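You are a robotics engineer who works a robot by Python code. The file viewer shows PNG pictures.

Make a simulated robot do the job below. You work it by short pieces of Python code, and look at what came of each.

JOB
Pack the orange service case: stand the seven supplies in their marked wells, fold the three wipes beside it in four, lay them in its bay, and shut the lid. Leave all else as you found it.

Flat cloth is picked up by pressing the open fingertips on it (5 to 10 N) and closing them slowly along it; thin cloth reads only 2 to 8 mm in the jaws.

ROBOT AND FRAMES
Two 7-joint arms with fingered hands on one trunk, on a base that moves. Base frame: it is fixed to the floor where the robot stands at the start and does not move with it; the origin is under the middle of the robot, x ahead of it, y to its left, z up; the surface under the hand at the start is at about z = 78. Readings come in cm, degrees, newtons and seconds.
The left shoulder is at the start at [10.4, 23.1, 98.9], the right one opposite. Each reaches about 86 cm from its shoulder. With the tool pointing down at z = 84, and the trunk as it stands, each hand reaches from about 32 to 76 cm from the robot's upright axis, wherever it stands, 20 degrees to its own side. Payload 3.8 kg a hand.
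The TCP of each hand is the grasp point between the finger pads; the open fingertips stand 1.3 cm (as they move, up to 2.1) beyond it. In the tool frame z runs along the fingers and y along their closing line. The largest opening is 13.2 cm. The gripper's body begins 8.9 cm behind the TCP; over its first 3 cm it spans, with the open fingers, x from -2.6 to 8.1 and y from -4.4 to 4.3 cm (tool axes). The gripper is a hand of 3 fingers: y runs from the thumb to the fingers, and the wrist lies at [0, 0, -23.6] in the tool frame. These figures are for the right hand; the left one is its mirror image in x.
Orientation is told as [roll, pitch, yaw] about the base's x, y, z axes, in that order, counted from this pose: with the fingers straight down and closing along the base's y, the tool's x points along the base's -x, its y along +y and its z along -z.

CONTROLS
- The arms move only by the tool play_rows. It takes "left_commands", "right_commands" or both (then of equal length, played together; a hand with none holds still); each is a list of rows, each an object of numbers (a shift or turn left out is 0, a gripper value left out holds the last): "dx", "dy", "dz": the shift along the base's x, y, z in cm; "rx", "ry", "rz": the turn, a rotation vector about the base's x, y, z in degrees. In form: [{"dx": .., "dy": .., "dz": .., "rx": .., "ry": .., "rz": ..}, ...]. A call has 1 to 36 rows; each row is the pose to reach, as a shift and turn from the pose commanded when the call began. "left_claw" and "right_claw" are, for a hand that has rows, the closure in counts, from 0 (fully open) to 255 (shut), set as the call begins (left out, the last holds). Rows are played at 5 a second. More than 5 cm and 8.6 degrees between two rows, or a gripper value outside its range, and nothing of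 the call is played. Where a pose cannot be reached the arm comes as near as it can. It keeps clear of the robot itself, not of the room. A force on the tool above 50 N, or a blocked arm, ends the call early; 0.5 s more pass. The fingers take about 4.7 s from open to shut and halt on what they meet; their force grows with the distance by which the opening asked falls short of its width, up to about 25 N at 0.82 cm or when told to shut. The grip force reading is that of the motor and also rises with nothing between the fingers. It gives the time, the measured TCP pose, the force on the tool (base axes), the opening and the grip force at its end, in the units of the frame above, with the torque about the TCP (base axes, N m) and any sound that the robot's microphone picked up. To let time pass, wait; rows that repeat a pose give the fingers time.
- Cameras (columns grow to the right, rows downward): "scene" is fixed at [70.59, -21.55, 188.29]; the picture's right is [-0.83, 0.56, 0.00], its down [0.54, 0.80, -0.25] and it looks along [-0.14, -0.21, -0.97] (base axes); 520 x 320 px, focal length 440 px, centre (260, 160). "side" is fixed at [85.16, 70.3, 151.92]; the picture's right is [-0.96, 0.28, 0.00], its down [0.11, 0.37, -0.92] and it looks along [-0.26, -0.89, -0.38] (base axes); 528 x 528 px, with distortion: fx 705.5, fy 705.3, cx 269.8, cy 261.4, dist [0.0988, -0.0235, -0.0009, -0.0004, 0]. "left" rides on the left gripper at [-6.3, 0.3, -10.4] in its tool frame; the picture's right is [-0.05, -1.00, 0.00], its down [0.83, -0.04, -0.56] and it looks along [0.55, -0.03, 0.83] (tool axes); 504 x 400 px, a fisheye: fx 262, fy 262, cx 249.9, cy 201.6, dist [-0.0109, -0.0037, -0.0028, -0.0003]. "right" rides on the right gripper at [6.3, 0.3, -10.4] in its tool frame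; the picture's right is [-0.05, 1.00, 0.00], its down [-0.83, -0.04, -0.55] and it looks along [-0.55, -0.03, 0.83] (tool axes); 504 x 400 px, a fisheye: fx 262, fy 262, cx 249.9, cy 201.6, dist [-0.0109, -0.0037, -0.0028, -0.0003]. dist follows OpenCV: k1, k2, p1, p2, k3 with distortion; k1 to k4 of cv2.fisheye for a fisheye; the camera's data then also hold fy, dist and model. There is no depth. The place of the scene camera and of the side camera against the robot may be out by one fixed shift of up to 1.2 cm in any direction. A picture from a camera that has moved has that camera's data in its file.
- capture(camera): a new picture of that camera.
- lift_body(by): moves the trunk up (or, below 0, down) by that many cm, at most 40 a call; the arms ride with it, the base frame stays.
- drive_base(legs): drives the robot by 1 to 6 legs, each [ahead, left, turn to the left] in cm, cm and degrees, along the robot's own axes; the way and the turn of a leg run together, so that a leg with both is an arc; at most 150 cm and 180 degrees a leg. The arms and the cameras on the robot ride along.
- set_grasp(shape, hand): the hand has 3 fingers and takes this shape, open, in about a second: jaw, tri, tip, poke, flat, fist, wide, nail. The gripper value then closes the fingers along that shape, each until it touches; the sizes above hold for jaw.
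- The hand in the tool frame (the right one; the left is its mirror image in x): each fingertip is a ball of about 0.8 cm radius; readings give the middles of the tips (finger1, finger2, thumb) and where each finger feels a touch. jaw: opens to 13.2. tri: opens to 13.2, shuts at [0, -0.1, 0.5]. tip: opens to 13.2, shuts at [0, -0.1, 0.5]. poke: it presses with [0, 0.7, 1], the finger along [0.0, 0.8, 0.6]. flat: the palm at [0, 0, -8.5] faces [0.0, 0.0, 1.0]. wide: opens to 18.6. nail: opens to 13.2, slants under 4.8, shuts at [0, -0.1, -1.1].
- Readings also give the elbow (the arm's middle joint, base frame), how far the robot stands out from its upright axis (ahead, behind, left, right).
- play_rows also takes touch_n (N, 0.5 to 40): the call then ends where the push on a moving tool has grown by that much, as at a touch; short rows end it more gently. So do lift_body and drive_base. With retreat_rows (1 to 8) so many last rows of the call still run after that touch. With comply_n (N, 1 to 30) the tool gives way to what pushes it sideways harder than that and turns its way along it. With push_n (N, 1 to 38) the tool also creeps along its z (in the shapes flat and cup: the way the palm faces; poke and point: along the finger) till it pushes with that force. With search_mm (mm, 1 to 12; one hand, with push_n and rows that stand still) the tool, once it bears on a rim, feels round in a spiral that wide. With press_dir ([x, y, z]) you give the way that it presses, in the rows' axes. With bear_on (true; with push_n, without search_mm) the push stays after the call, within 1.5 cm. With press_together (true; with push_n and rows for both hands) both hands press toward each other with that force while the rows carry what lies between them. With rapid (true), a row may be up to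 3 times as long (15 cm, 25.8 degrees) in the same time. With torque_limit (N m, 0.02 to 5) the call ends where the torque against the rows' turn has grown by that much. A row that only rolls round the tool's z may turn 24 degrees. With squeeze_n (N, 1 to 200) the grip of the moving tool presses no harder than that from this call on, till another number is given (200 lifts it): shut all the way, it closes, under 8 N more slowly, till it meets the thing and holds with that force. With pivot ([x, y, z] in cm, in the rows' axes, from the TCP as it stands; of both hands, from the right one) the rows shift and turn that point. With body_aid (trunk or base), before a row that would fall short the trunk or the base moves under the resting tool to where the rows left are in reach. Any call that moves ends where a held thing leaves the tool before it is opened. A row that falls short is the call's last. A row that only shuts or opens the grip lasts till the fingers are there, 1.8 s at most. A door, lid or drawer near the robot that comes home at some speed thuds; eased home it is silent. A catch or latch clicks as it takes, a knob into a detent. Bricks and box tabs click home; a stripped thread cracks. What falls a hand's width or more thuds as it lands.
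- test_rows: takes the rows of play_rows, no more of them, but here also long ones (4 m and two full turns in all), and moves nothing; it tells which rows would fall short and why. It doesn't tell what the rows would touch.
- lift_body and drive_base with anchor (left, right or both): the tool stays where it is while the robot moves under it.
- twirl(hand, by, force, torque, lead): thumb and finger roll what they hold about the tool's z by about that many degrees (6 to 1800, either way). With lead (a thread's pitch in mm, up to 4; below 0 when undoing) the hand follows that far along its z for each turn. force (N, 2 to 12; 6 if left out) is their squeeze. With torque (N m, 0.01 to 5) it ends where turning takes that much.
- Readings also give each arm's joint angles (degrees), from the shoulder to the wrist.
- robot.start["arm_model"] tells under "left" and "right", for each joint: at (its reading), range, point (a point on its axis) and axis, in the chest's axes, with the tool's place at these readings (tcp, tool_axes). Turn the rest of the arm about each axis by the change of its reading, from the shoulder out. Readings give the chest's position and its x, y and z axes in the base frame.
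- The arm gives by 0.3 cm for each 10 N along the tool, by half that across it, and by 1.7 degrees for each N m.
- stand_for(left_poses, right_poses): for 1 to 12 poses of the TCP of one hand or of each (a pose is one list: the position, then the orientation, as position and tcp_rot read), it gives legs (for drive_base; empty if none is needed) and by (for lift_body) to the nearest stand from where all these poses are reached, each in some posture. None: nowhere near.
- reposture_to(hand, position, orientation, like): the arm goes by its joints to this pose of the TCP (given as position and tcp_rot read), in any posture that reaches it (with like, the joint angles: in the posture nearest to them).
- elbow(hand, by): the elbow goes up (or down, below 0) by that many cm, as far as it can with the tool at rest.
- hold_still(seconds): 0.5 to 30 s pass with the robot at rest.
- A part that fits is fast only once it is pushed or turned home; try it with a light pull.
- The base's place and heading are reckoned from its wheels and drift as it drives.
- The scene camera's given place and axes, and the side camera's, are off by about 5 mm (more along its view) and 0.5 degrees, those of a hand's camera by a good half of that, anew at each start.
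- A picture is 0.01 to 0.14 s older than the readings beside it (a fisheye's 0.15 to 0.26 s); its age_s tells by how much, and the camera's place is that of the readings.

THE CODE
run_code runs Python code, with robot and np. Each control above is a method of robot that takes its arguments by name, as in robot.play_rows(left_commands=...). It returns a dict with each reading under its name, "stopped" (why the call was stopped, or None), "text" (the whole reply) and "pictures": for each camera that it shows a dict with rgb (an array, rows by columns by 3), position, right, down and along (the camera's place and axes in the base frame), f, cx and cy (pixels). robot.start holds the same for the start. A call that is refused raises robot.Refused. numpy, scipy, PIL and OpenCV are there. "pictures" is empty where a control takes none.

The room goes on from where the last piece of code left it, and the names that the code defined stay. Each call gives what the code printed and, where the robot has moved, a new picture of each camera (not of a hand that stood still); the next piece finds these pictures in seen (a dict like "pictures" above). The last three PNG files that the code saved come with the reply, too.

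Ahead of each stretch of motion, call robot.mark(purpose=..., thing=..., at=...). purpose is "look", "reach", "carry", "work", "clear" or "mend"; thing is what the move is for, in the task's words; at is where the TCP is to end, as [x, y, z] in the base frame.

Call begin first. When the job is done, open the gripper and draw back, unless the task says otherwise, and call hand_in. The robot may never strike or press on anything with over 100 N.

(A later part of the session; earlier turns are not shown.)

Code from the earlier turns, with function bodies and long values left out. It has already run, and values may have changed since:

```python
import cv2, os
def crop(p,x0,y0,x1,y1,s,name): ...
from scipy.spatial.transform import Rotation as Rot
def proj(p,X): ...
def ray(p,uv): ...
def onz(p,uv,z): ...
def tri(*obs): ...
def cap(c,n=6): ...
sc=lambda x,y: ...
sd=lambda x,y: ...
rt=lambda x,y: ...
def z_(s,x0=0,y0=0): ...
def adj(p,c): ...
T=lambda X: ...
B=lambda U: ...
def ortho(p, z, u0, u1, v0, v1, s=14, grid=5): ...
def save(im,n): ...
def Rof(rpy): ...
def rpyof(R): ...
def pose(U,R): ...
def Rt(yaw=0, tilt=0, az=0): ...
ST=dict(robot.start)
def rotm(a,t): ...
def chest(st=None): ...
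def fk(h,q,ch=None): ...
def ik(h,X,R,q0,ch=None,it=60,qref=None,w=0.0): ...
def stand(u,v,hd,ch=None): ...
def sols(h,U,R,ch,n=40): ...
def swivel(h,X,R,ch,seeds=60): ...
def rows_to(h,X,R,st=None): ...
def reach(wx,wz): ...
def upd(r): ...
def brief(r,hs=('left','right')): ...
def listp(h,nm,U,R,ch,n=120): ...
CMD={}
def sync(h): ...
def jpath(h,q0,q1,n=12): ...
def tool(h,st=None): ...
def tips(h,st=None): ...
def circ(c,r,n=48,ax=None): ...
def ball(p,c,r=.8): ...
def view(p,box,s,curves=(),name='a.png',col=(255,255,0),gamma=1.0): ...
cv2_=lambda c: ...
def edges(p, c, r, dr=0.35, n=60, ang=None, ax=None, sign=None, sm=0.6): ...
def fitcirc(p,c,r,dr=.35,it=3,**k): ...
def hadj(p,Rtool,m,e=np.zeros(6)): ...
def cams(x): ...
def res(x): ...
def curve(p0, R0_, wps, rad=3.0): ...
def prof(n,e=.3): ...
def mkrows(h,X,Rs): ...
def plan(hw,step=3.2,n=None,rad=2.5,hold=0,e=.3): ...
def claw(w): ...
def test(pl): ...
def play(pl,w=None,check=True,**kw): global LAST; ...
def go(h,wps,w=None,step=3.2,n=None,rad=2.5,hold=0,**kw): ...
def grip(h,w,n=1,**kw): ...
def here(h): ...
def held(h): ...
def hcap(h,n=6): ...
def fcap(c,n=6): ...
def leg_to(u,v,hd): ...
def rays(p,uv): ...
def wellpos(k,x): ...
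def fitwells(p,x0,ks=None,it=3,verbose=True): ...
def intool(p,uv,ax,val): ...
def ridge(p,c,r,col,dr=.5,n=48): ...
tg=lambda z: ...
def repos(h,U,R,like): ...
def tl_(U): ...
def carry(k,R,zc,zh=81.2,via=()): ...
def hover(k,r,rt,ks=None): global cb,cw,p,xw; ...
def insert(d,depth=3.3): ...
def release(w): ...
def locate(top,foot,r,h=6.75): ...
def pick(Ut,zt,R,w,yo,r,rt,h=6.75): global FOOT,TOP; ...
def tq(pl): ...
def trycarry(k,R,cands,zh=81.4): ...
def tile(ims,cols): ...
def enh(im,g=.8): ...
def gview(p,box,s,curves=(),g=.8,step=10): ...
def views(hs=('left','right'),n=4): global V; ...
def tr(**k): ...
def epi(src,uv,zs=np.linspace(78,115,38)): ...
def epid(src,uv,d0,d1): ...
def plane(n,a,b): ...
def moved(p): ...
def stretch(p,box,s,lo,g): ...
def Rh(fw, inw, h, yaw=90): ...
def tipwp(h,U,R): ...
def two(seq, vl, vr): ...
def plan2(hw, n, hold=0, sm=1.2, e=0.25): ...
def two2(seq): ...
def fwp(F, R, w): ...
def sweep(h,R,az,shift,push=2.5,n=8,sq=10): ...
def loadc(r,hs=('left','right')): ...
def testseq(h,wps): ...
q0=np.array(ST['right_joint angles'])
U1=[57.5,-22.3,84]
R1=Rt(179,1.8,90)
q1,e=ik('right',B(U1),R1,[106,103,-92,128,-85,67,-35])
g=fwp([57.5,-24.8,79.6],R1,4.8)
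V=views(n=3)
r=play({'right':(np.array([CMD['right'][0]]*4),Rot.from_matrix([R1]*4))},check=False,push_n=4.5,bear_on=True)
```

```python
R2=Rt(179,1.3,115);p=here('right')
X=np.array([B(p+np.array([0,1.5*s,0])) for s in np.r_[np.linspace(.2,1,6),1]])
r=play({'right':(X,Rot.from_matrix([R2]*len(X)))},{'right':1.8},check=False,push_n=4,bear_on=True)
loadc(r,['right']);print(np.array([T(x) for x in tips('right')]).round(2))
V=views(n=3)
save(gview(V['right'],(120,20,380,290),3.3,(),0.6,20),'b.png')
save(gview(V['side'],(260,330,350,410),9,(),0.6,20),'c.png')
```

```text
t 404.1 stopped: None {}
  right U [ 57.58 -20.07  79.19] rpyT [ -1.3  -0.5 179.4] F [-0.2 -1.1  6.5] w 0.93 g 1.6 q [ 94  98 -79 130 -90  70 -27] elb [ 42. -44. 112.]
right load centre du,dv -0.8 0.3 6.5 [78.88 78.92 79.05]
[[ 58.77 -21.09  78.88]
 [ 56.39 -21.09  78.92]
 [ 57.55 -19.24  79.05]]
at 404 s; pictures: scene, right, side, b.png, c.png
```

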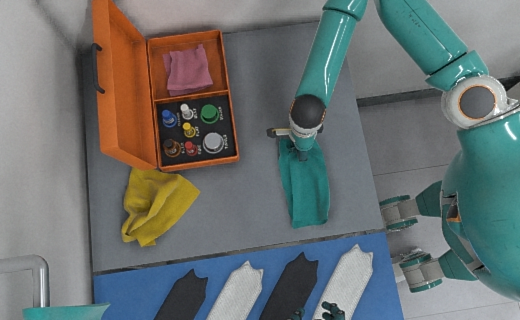

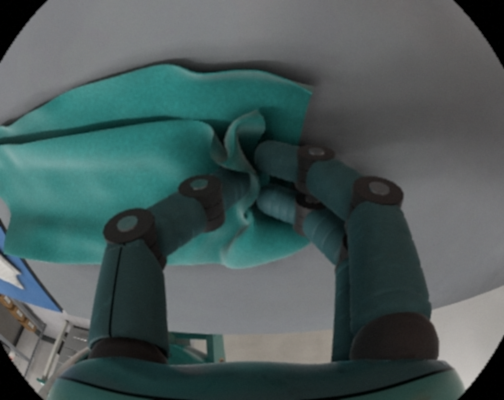

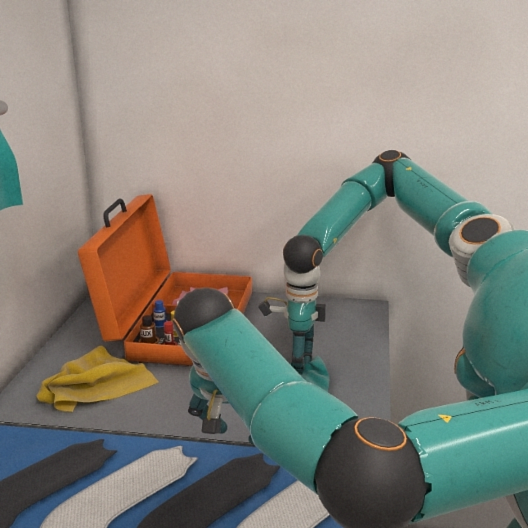

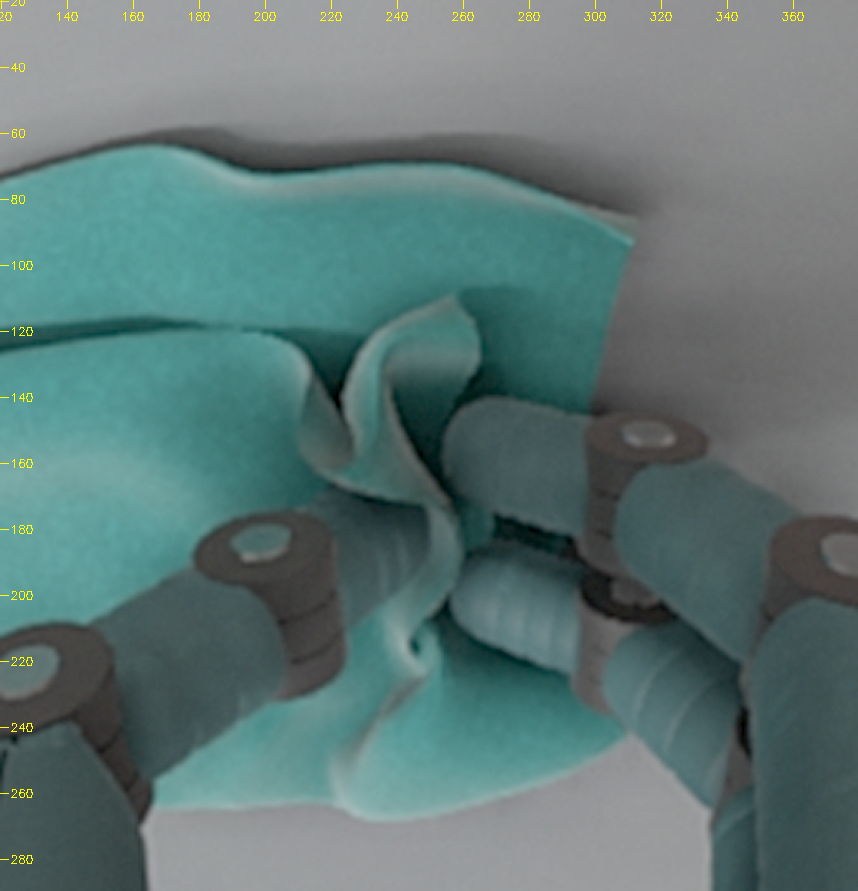

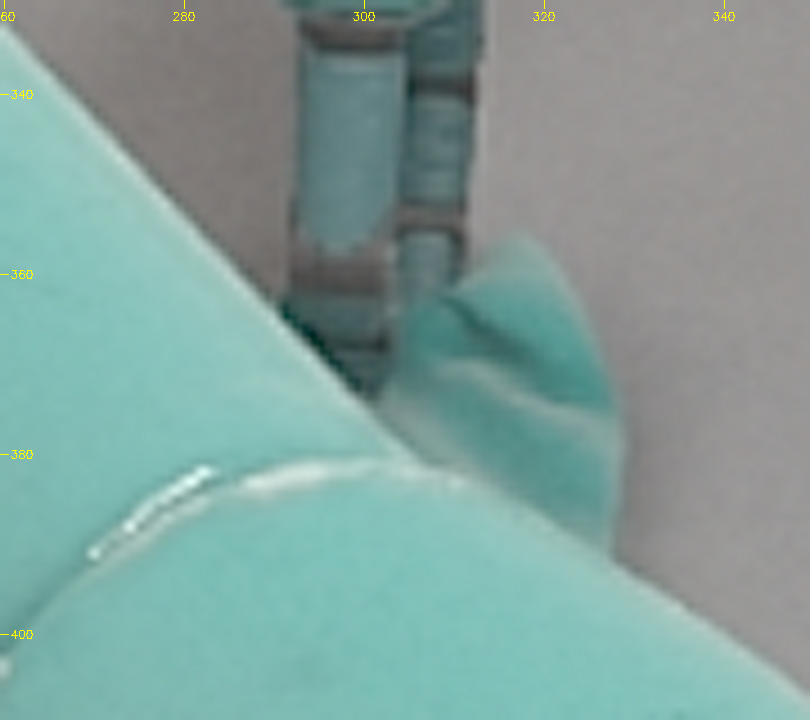

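```python
views()
print({k:(v if k.startswith('right') else None) for k,v in ST.items() if k.startswith('right')})
save(tile([cv2.resize(enh(V['right']['rgb'],.8),None,fx=1.6,fy=1.6,interpolation=cv2.INTER_CUBIC),cv2.resize(enh(V['left']['rgb'],.8),None,fx=1.6,fy=1.6,interpolation=cv2.INTER_CUBIC)],2),'a.png')
save(ortho(V['scene'],78,40,115,-60,10,13),'b.png')
save(cv2.resize(enh(V['side']['rgb'],.8),None,fx=1.8,fy=1.8,interpolation=cv2.INTER_CUBIC),'c.png')
```

```text
{'right_position': [43.7, -42.52, 79.19], 'right_tcp_rot': [-1.3, -0.5, 154.4], 'right_ft_force': [-0.6, -0.9, 6.5], 'right_wrist_torque': [0.05, 0.01, 0.01], 'right_width': 0.93, 'right_grip_force': 1.6, 'right_shape': 'tri', 'right_fingertips': [[1.21, 1.02, 0.28], [-1.17, 1.04, 0.26], [-0.03, -0.82, 0.16]], 'right_joint angles': [94.2, 97.6, -78.9, 129.8, -89.8, 70.4, -26.8], 'right_elbow': [19.6, -58.11, 112.41], "right joints allow a turn about the tool's z of": [190.0, -140.0], 'right_mean force': [-0.24, -0.2, 2.48], 'right_touch': [[0.88, 3.11, 1.43], [-1.37, 3.17, 1.38], None], 'right_still pressing with': 4}
at 404 s; pictures: a.png, b.png, c.png
```

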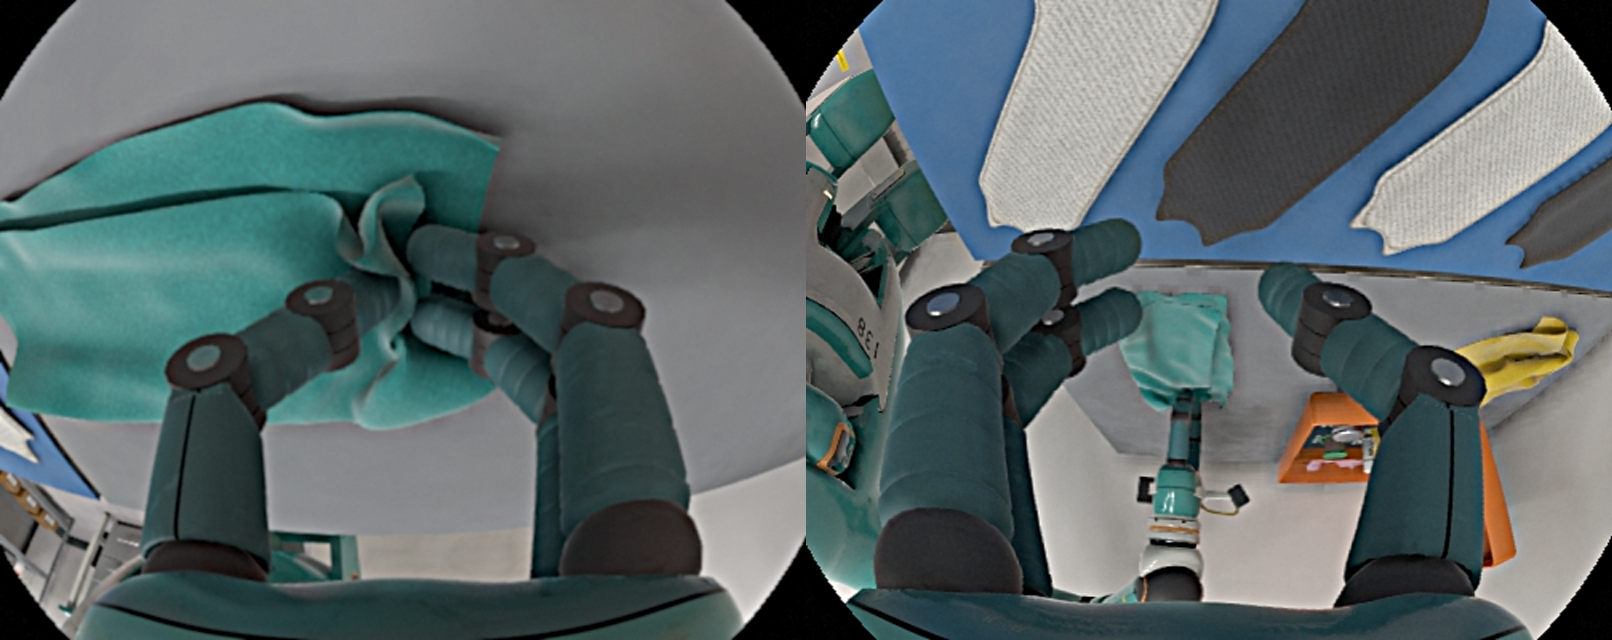

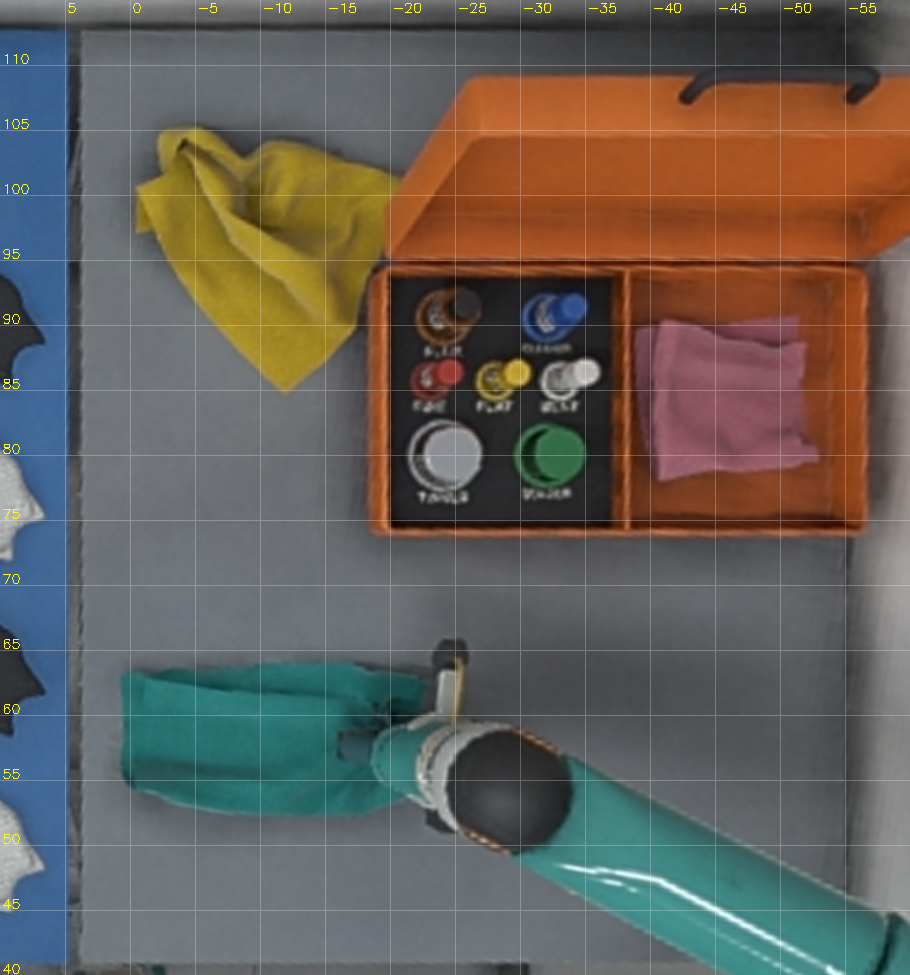

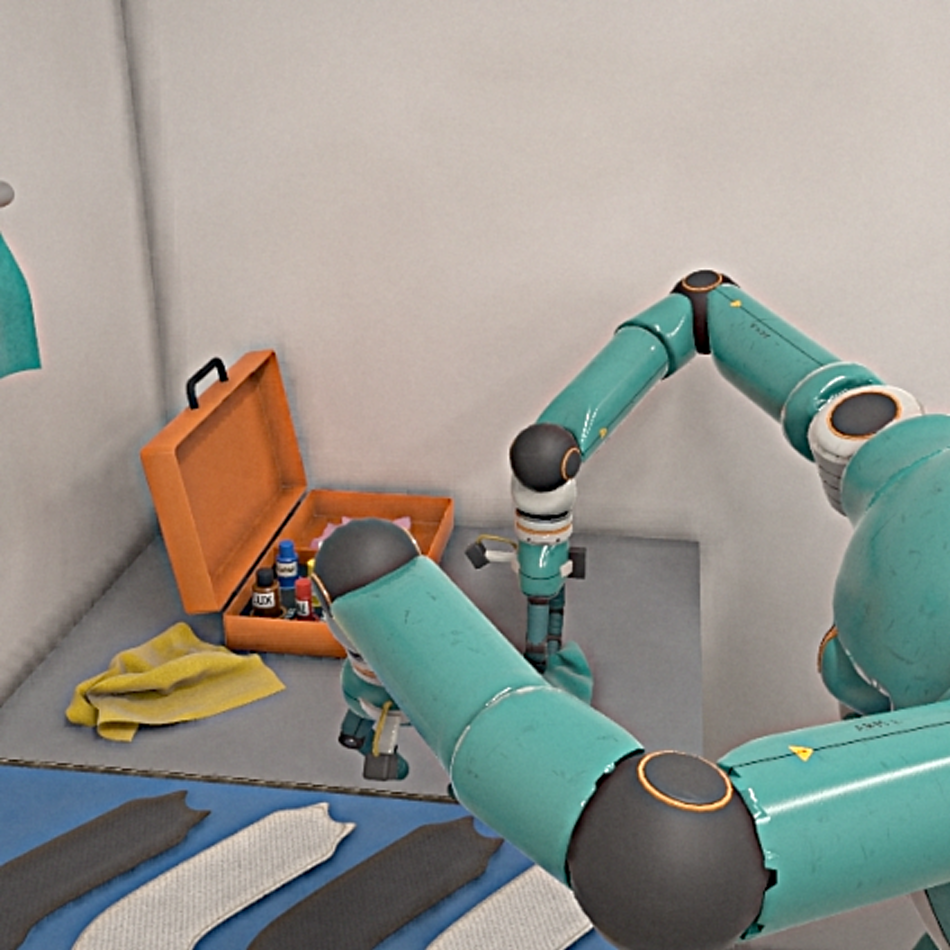

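```python
p=V['right']
save(gview(p,(190,60,350,290),5,g=.6),'a.png')
save(enh(ortho(p,78.0,49,67,-28,-10,50,1),.7),'b.png')
```

```text
at 404 s; pictures: a.png, b.png
```

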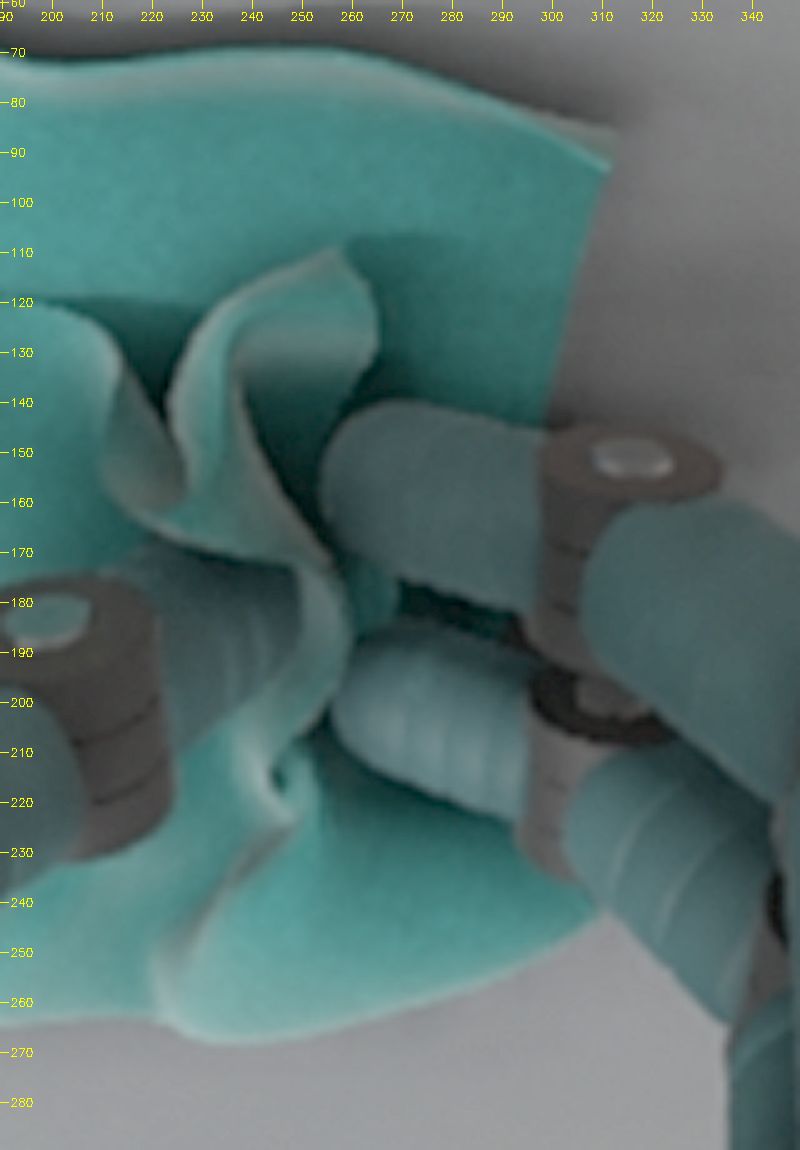

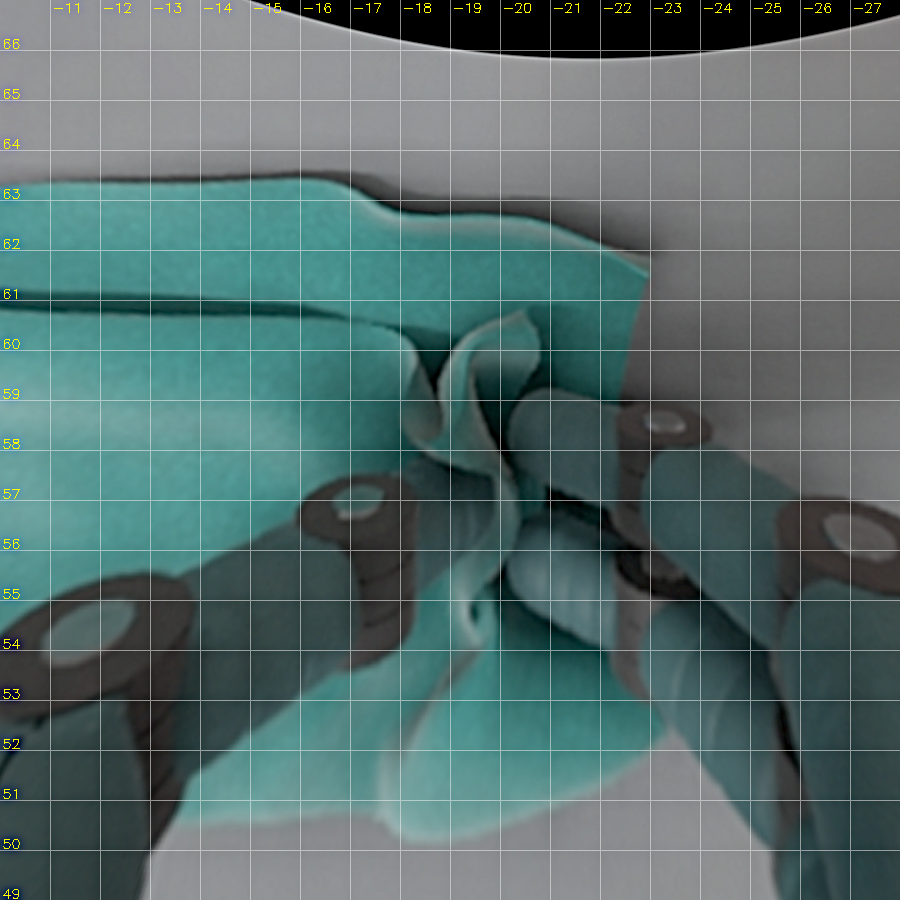

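```python
R=Rt(179,3.6,100)
wp=fwp((57.6,-21.9,79.45),R,4.4)
print(wp[0])
robot.mark(purpose='mend',thing='teal wipe',at=[float(x) for x in B(wp[0])])
p=here('right')
r=go('right',[(p+np.array([0,0.15,.7]),R),(wp[0]+np.array([0,0,.05]),R)],w=4.4,n=6,rad=.3,hold=1)
print(np.array([T(x) for x in tips('right')]).round(2))
views(('right',))
p=V['right']
save(gview(p,(130,40,400,290),4,g=.6),'a.png')
save(enh(ortho(p,78.0,49,67,-28,-10,50,1),.7),'b.png')
```

```text
[ 57.66 -18.94  80.13]
t 406.1 stopped: None {}
  right U [ 57.64 -18.95  80.  ] rpyT [ -3.2  -0.7 179. ] F [ 0.2 -0.5  0.1] w 3.63 g 1.3 q [ 95  98 -78 130 -88  70 -26] elb [ 43. -44. 113.]
[[ 58.78 -21.54  79.39]
 [ 56.3  -21.5   79.32]
 [ 57.7  -16.52  79.91]]
at 406 s; pictures: scene, right, side, a.png, b.png
```

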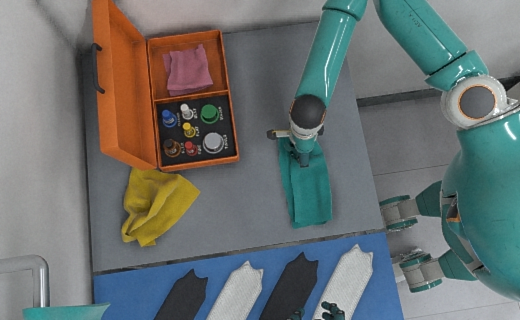

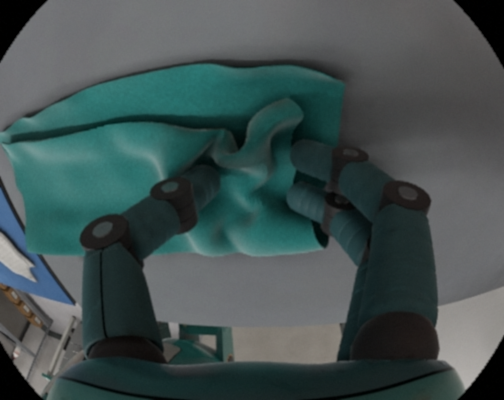

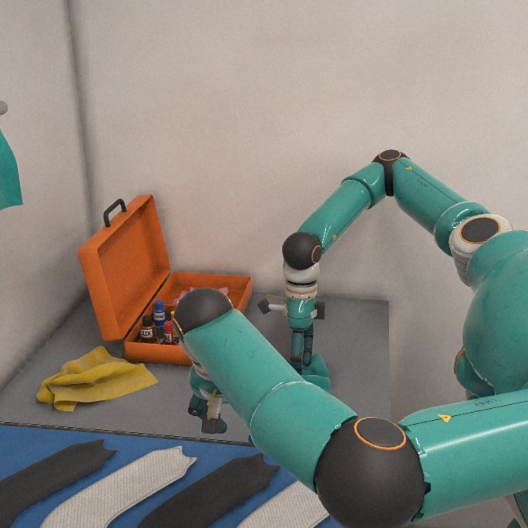

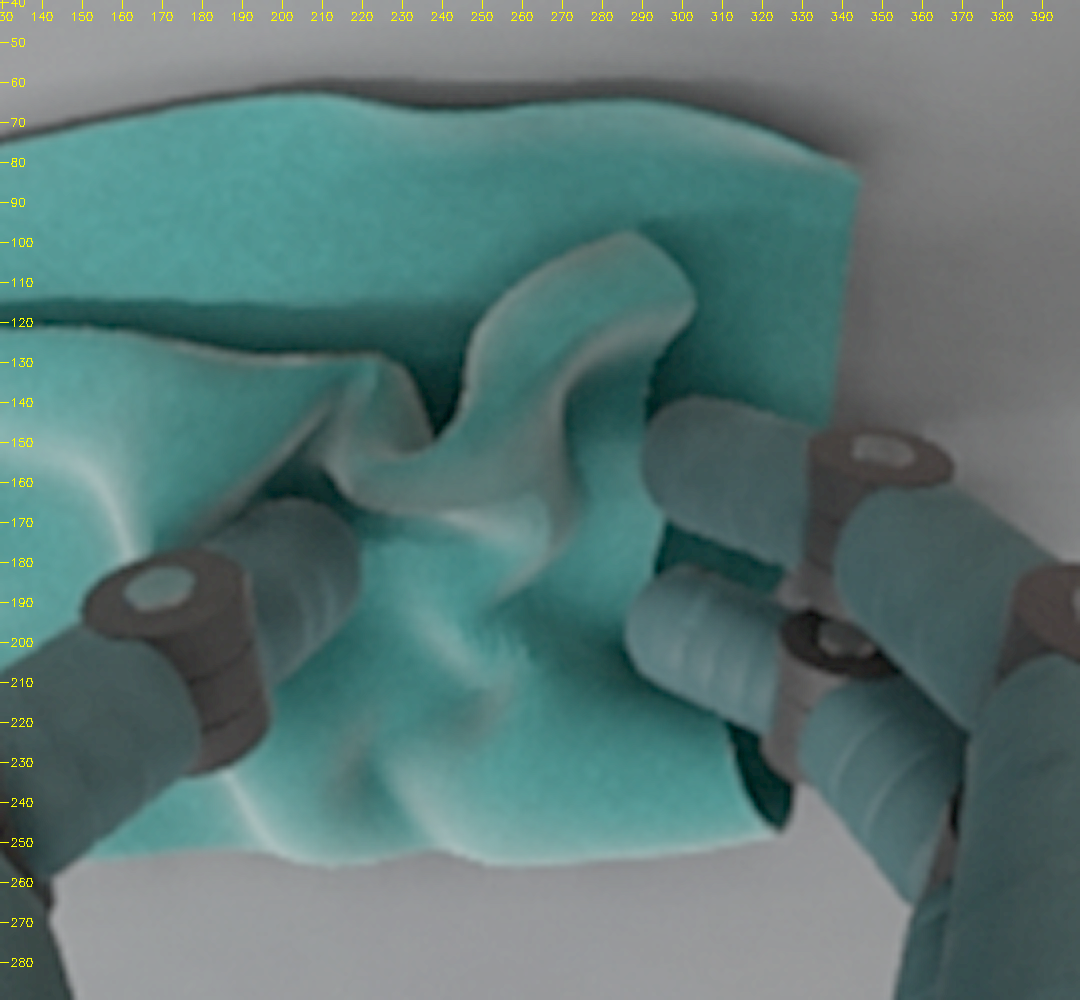

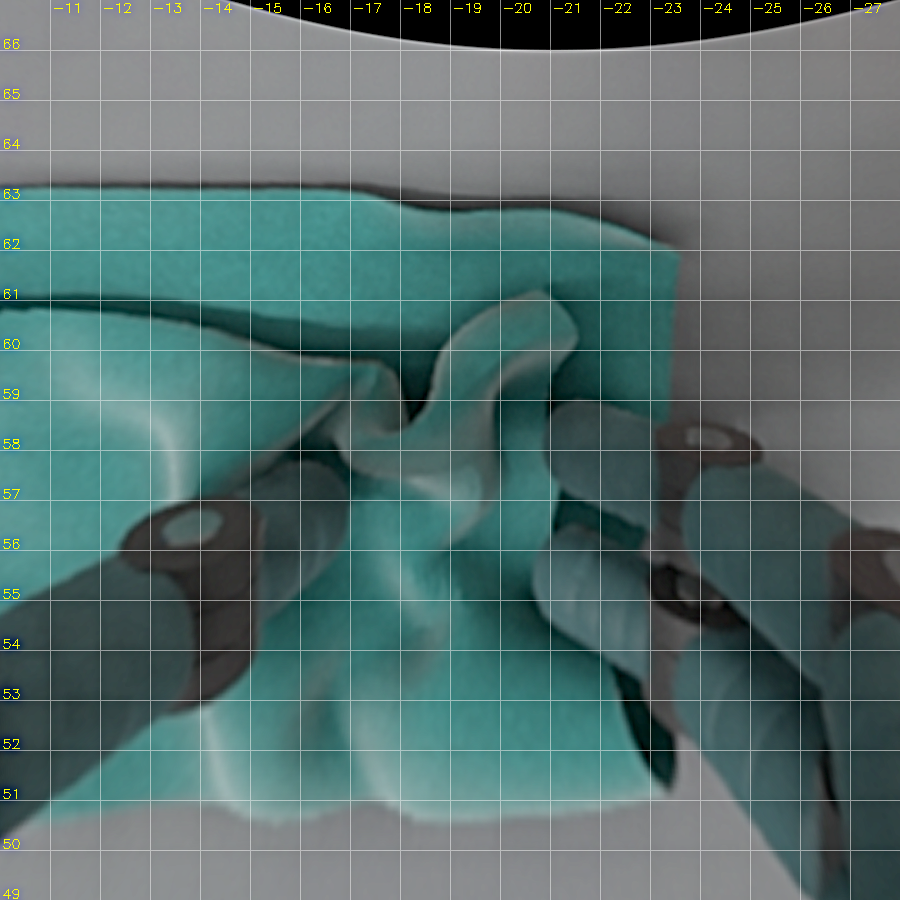

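```python
R=Rt(179,4.2,100)
wp=fwp((57.6,-22.6,79.2),R,4.4)
robot.mark(purpose='reach',thing='teal wipe',at=[float(x) for x in B(wp[0]+np.array([0,3.6,-.4]))])
r=go('right',[(wp[0],R)],w=5.2,n=3)
print(np.array([T(x) for x in tips('right')]).round(2))
p=here('right')
r=go('right',[(p+np.array([0,0,-1.0]),R)],n=3,touch_n=2)
print(np.array([T(x) for x in tips('right')]).round(2))
p=here('right')
X=np.array([B(p+np.array([0,3.6*s,-.04])) for s in np.linspace(1/8,1,8)])
r=play({'right':(X,Rot.from_matrix([R]*len(X)))},check=False,push_n=3,bear_on=True)
print(np.array([T(x) for x in tips('right')]).round(2))
views()
p=V['right']
save(gview(p,(130,40,400,290),4,g=.6),'a.png')
save(enh(ortho(p,78.0,49,67,-26,-8,50,1),.7),'b.png')
save(gview(V['left'],(180,170,290,290),8,g=.7),'c.png')
```

```text
t 407.0 stopped: None {}
  right U [ 57.66 -19.68  79.84] rpyT [ -3.8  -1.1 179. ] F [-0.3 -0.1  0.2] w 5.12 g 0.1 q [ 94  99 -78 129 -87  69 -29] elb [ 42. -45. 113.]
[[ 58.8  -23.07  79.08]
 [ 56.4  -22.9   79.11]
 [ 57.75 -16.08  79.65]]
t 408.1 stopped: stopped in row 3 (right hand): the force on the tool changed by as much as was asked; the commanded pose now lies on the row's line, as far along as the tool got {}
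  right U [ 57.63 -19.67  79.54] rpyT [ -3.7  -1.  179. ] F [ 0.  -0.3  0.9] w 5.18 g 0.0 q [ 94  98 -78 129 -87  69 -29] elb [ 42. -45. 113.]
[[ 58.78 -23.06  78.79]
 [ 56.35 -22.95  78.79]
 [ 57.72 -16.07  79.34]]
t 410.2 stopped: None {}
  right U [ 57.63 -16.11  79.62] rpyT [ -4.2  -0.8 178.9] F [-0.5 -2.3  3. ] w 5.21 g 0.0 q [ 95  93 -76 130 -89  70 -22] elb [ 44. -43. 111.]
[[ 58.77 -19.49  78.84]
 [ 56.37 -19.53  78.96]
 [ 57.72 -12.5   79.45]]
at 410 s; pictures: scene, right, side, a.png, b.png, c.png
```

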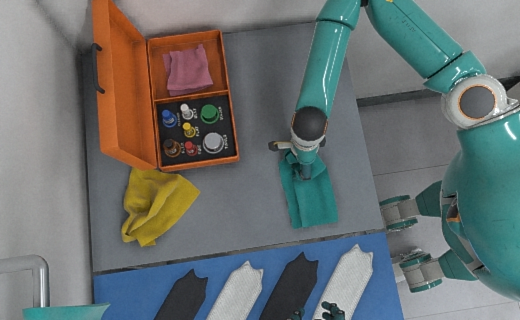

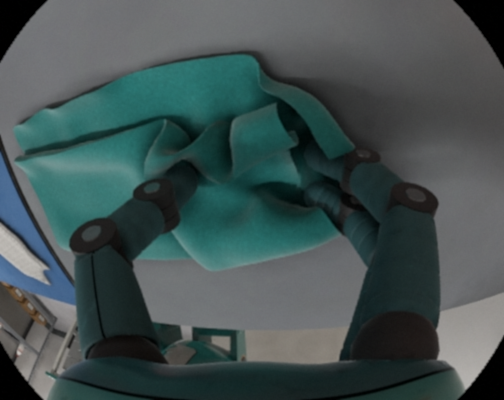

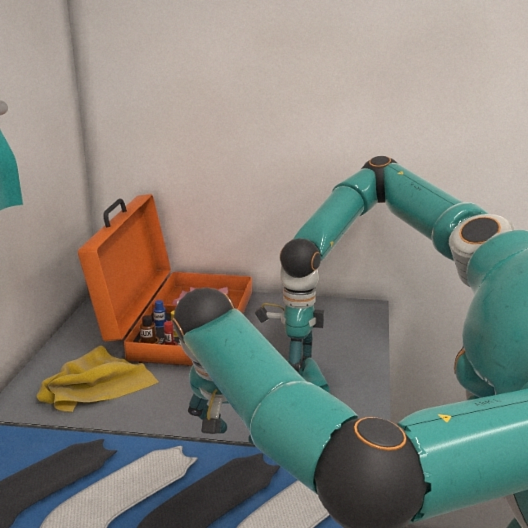

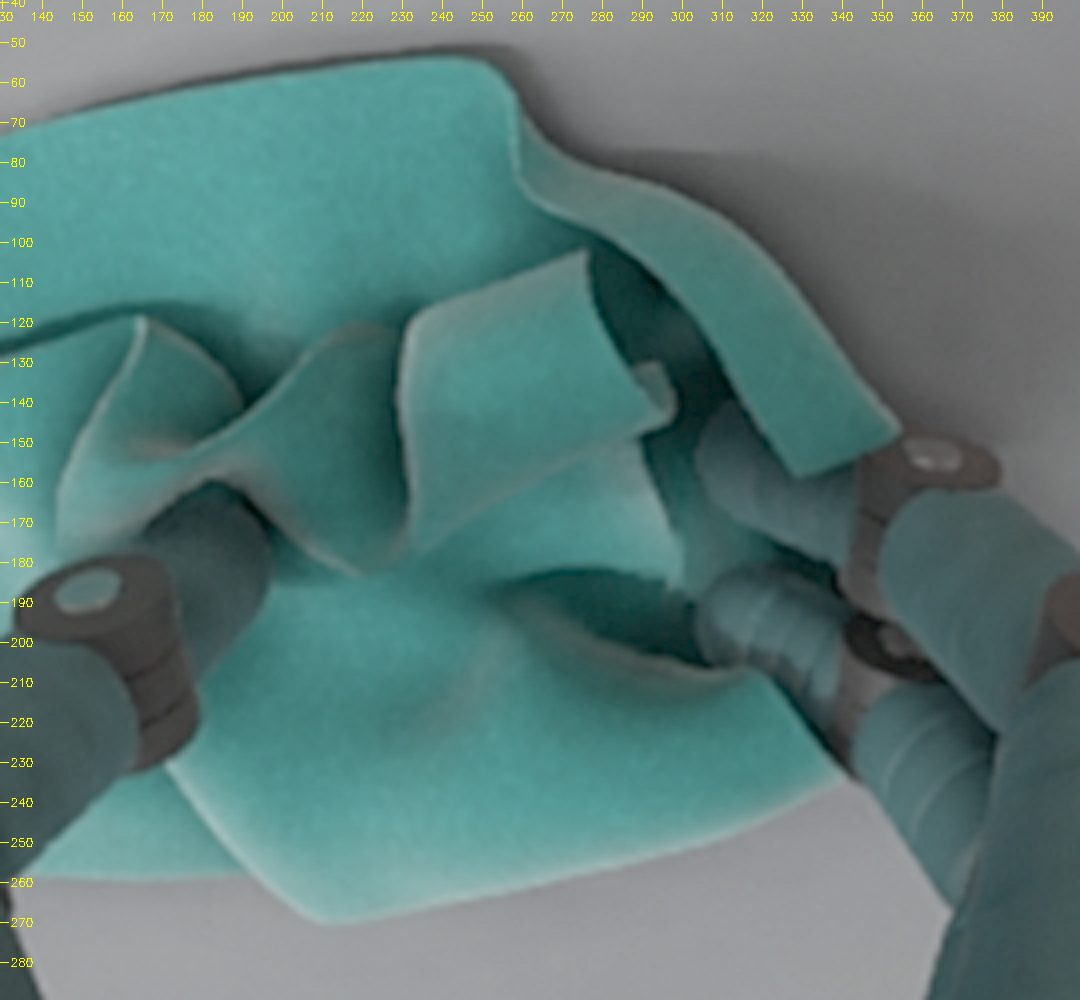

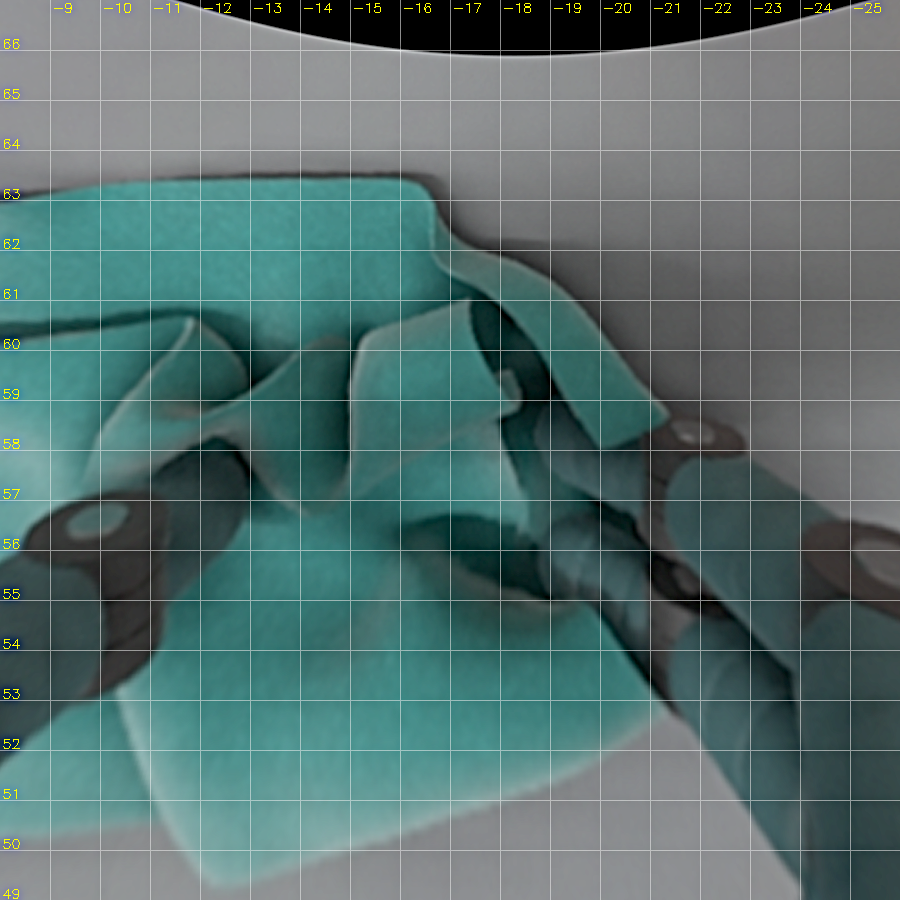

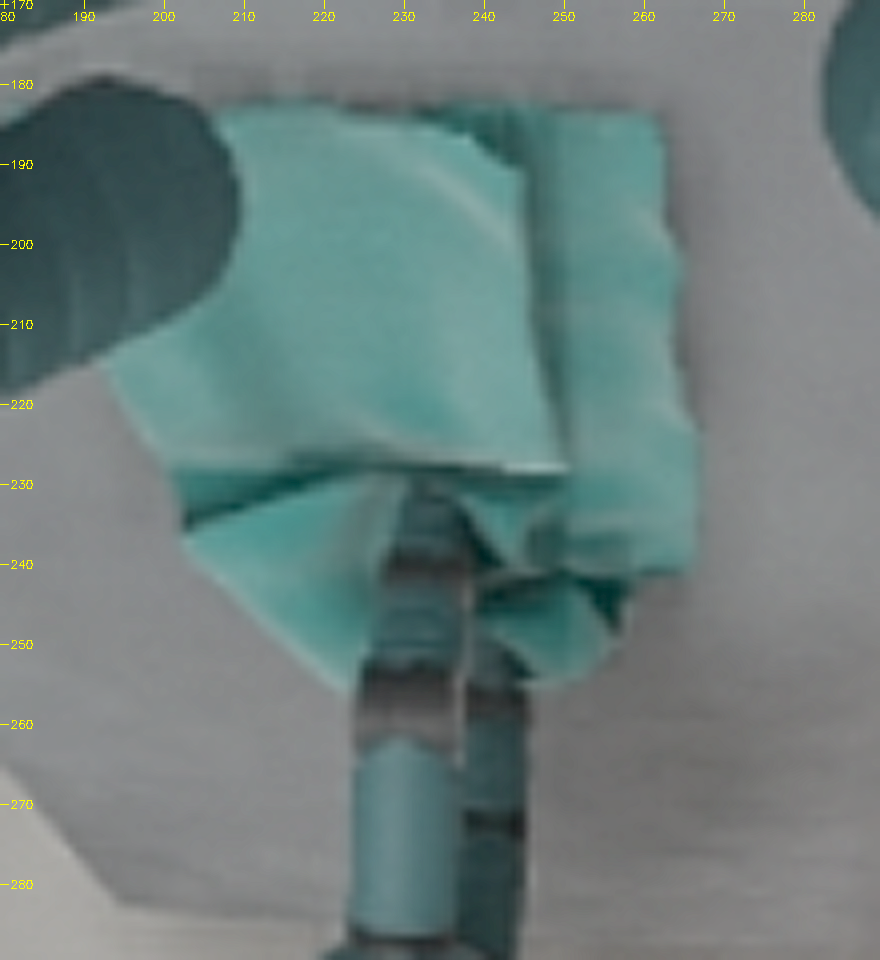

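```python
save(enh(ortho(V['scene'],78,45,70,-28,6,30,2),.7),'a.png')
save(gview(V['side'],(270,330,350,410),10,g=.7),'b.png')
save(gview(V['right'],(0,30,400,300),3,g=.6,step=20),'c.png')
print(ST['right_touch'],ST['right_wrist_torque'],ST['right_ft_force'])
```

```text
[[0.88, 3.11, 1.43], [-1.37, 3.17, 1.38], None] [-0.04, 0.02, -0.01] [-1.4, -1.9, 3.0]
at 410 s; pictures: a.png, b.png, c.png
```

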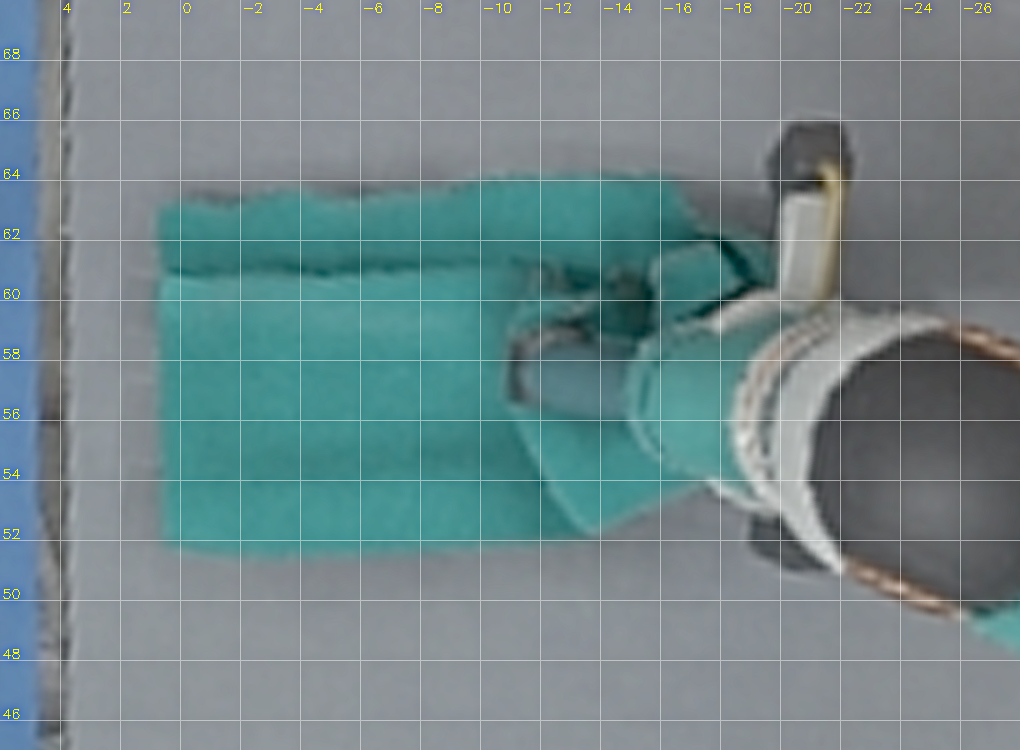

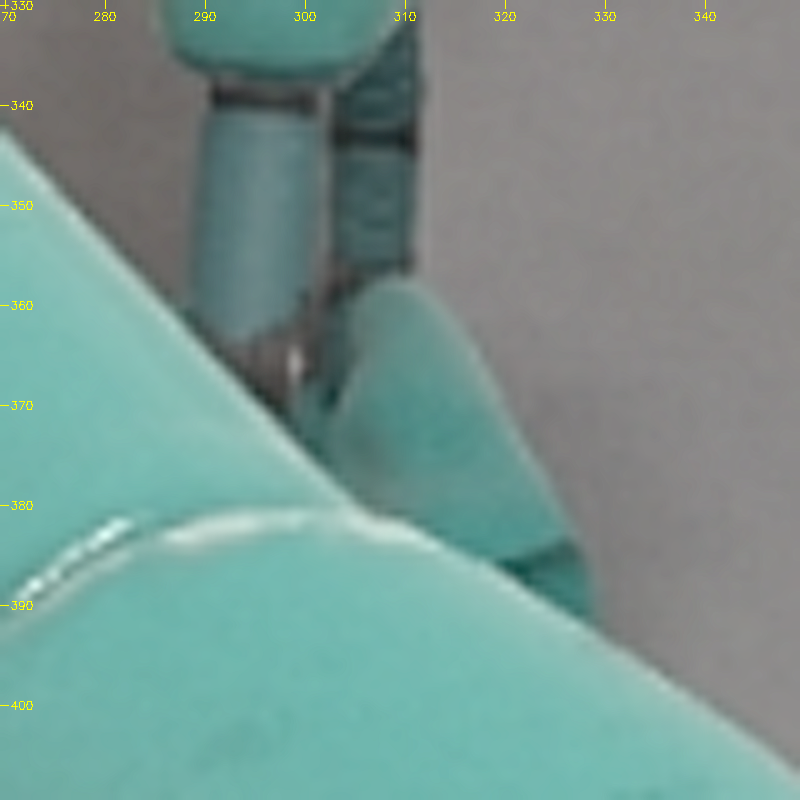

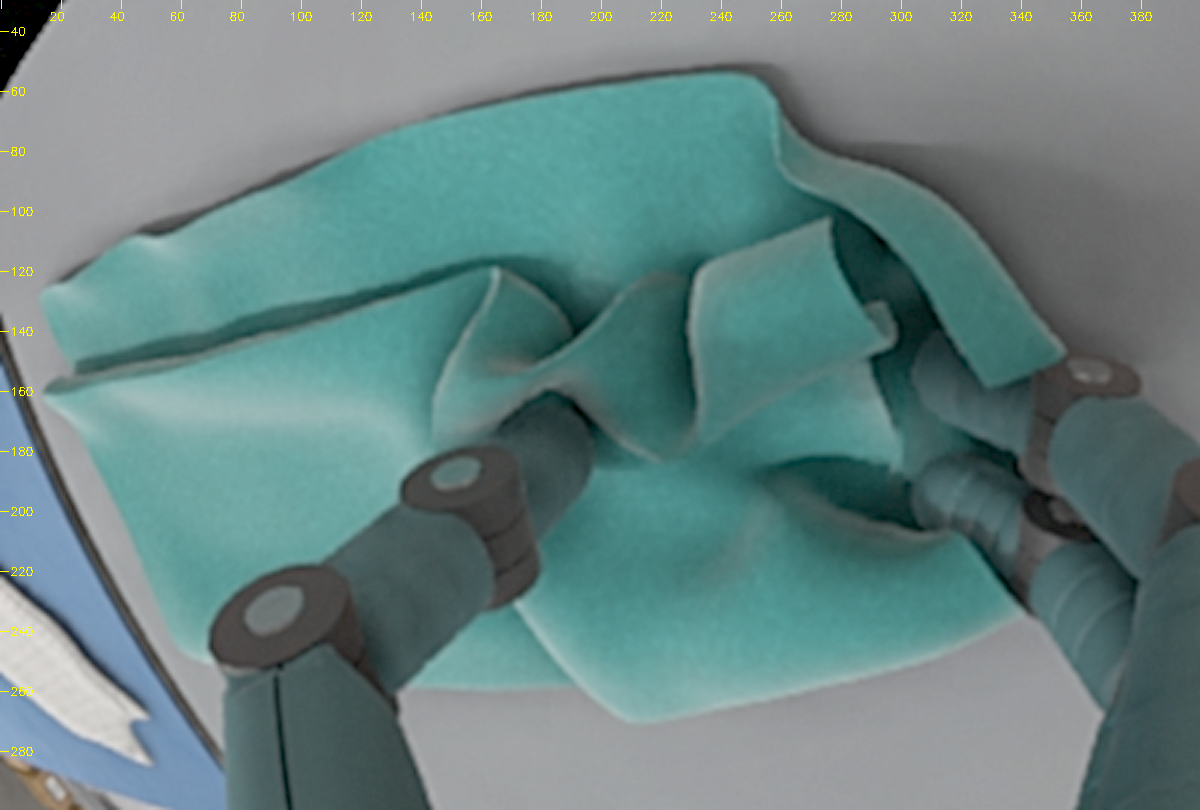

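```python
R0_=CMD['right'][1];R=Rt(179,2.6,100)
p=here('right')
robot.mark(purpose='reach',thing='teal wipe',at=[float(x) for x in B(p+np.array([0,-.9,-.3]))])
ss=np.r_[np.linspace(1/10,1,10),1,1,1]
X=np.array([B(p+np.array([0,-.9*s,-.04])) for s in ss])
from scipy.spatial.transform import Slerp
Rs=Slerp([0,1],Rot.from_matrix([R0_,R]))(np.clip(ss*2,0,1))
r=play({'right':(X,Rs)},{'right':0},check=False,push_n=3,squeeze_n=12)
print(np.array([T(x) for x in tips('right')]).round(2))
views()
p=V['right']
save(gview(p,(130,40,400,290),4,g=.6),'a.png')
save(gview(V['left'],(180,170,290,290),8,g=.7),'c.png')
```

```text
t 413.3 stopped: None {}
  right U [ 57.6  -16.98  79.57] rpyT [ -2.9  -0.5 178.9] F [-0.6 -1.8  3.3] w 0.0 g 12.3 q [ 94  94 -76 130 -90  71 -22] elb [ 44. -43. 112.]
[[ 58.73 -18.01  78.87]
 [ 56.38 -17.45  78.84]
 [ 57.64 -16.4   79.11]]
at 413 s; pictures: scene, right, side, a.png, c.png
```

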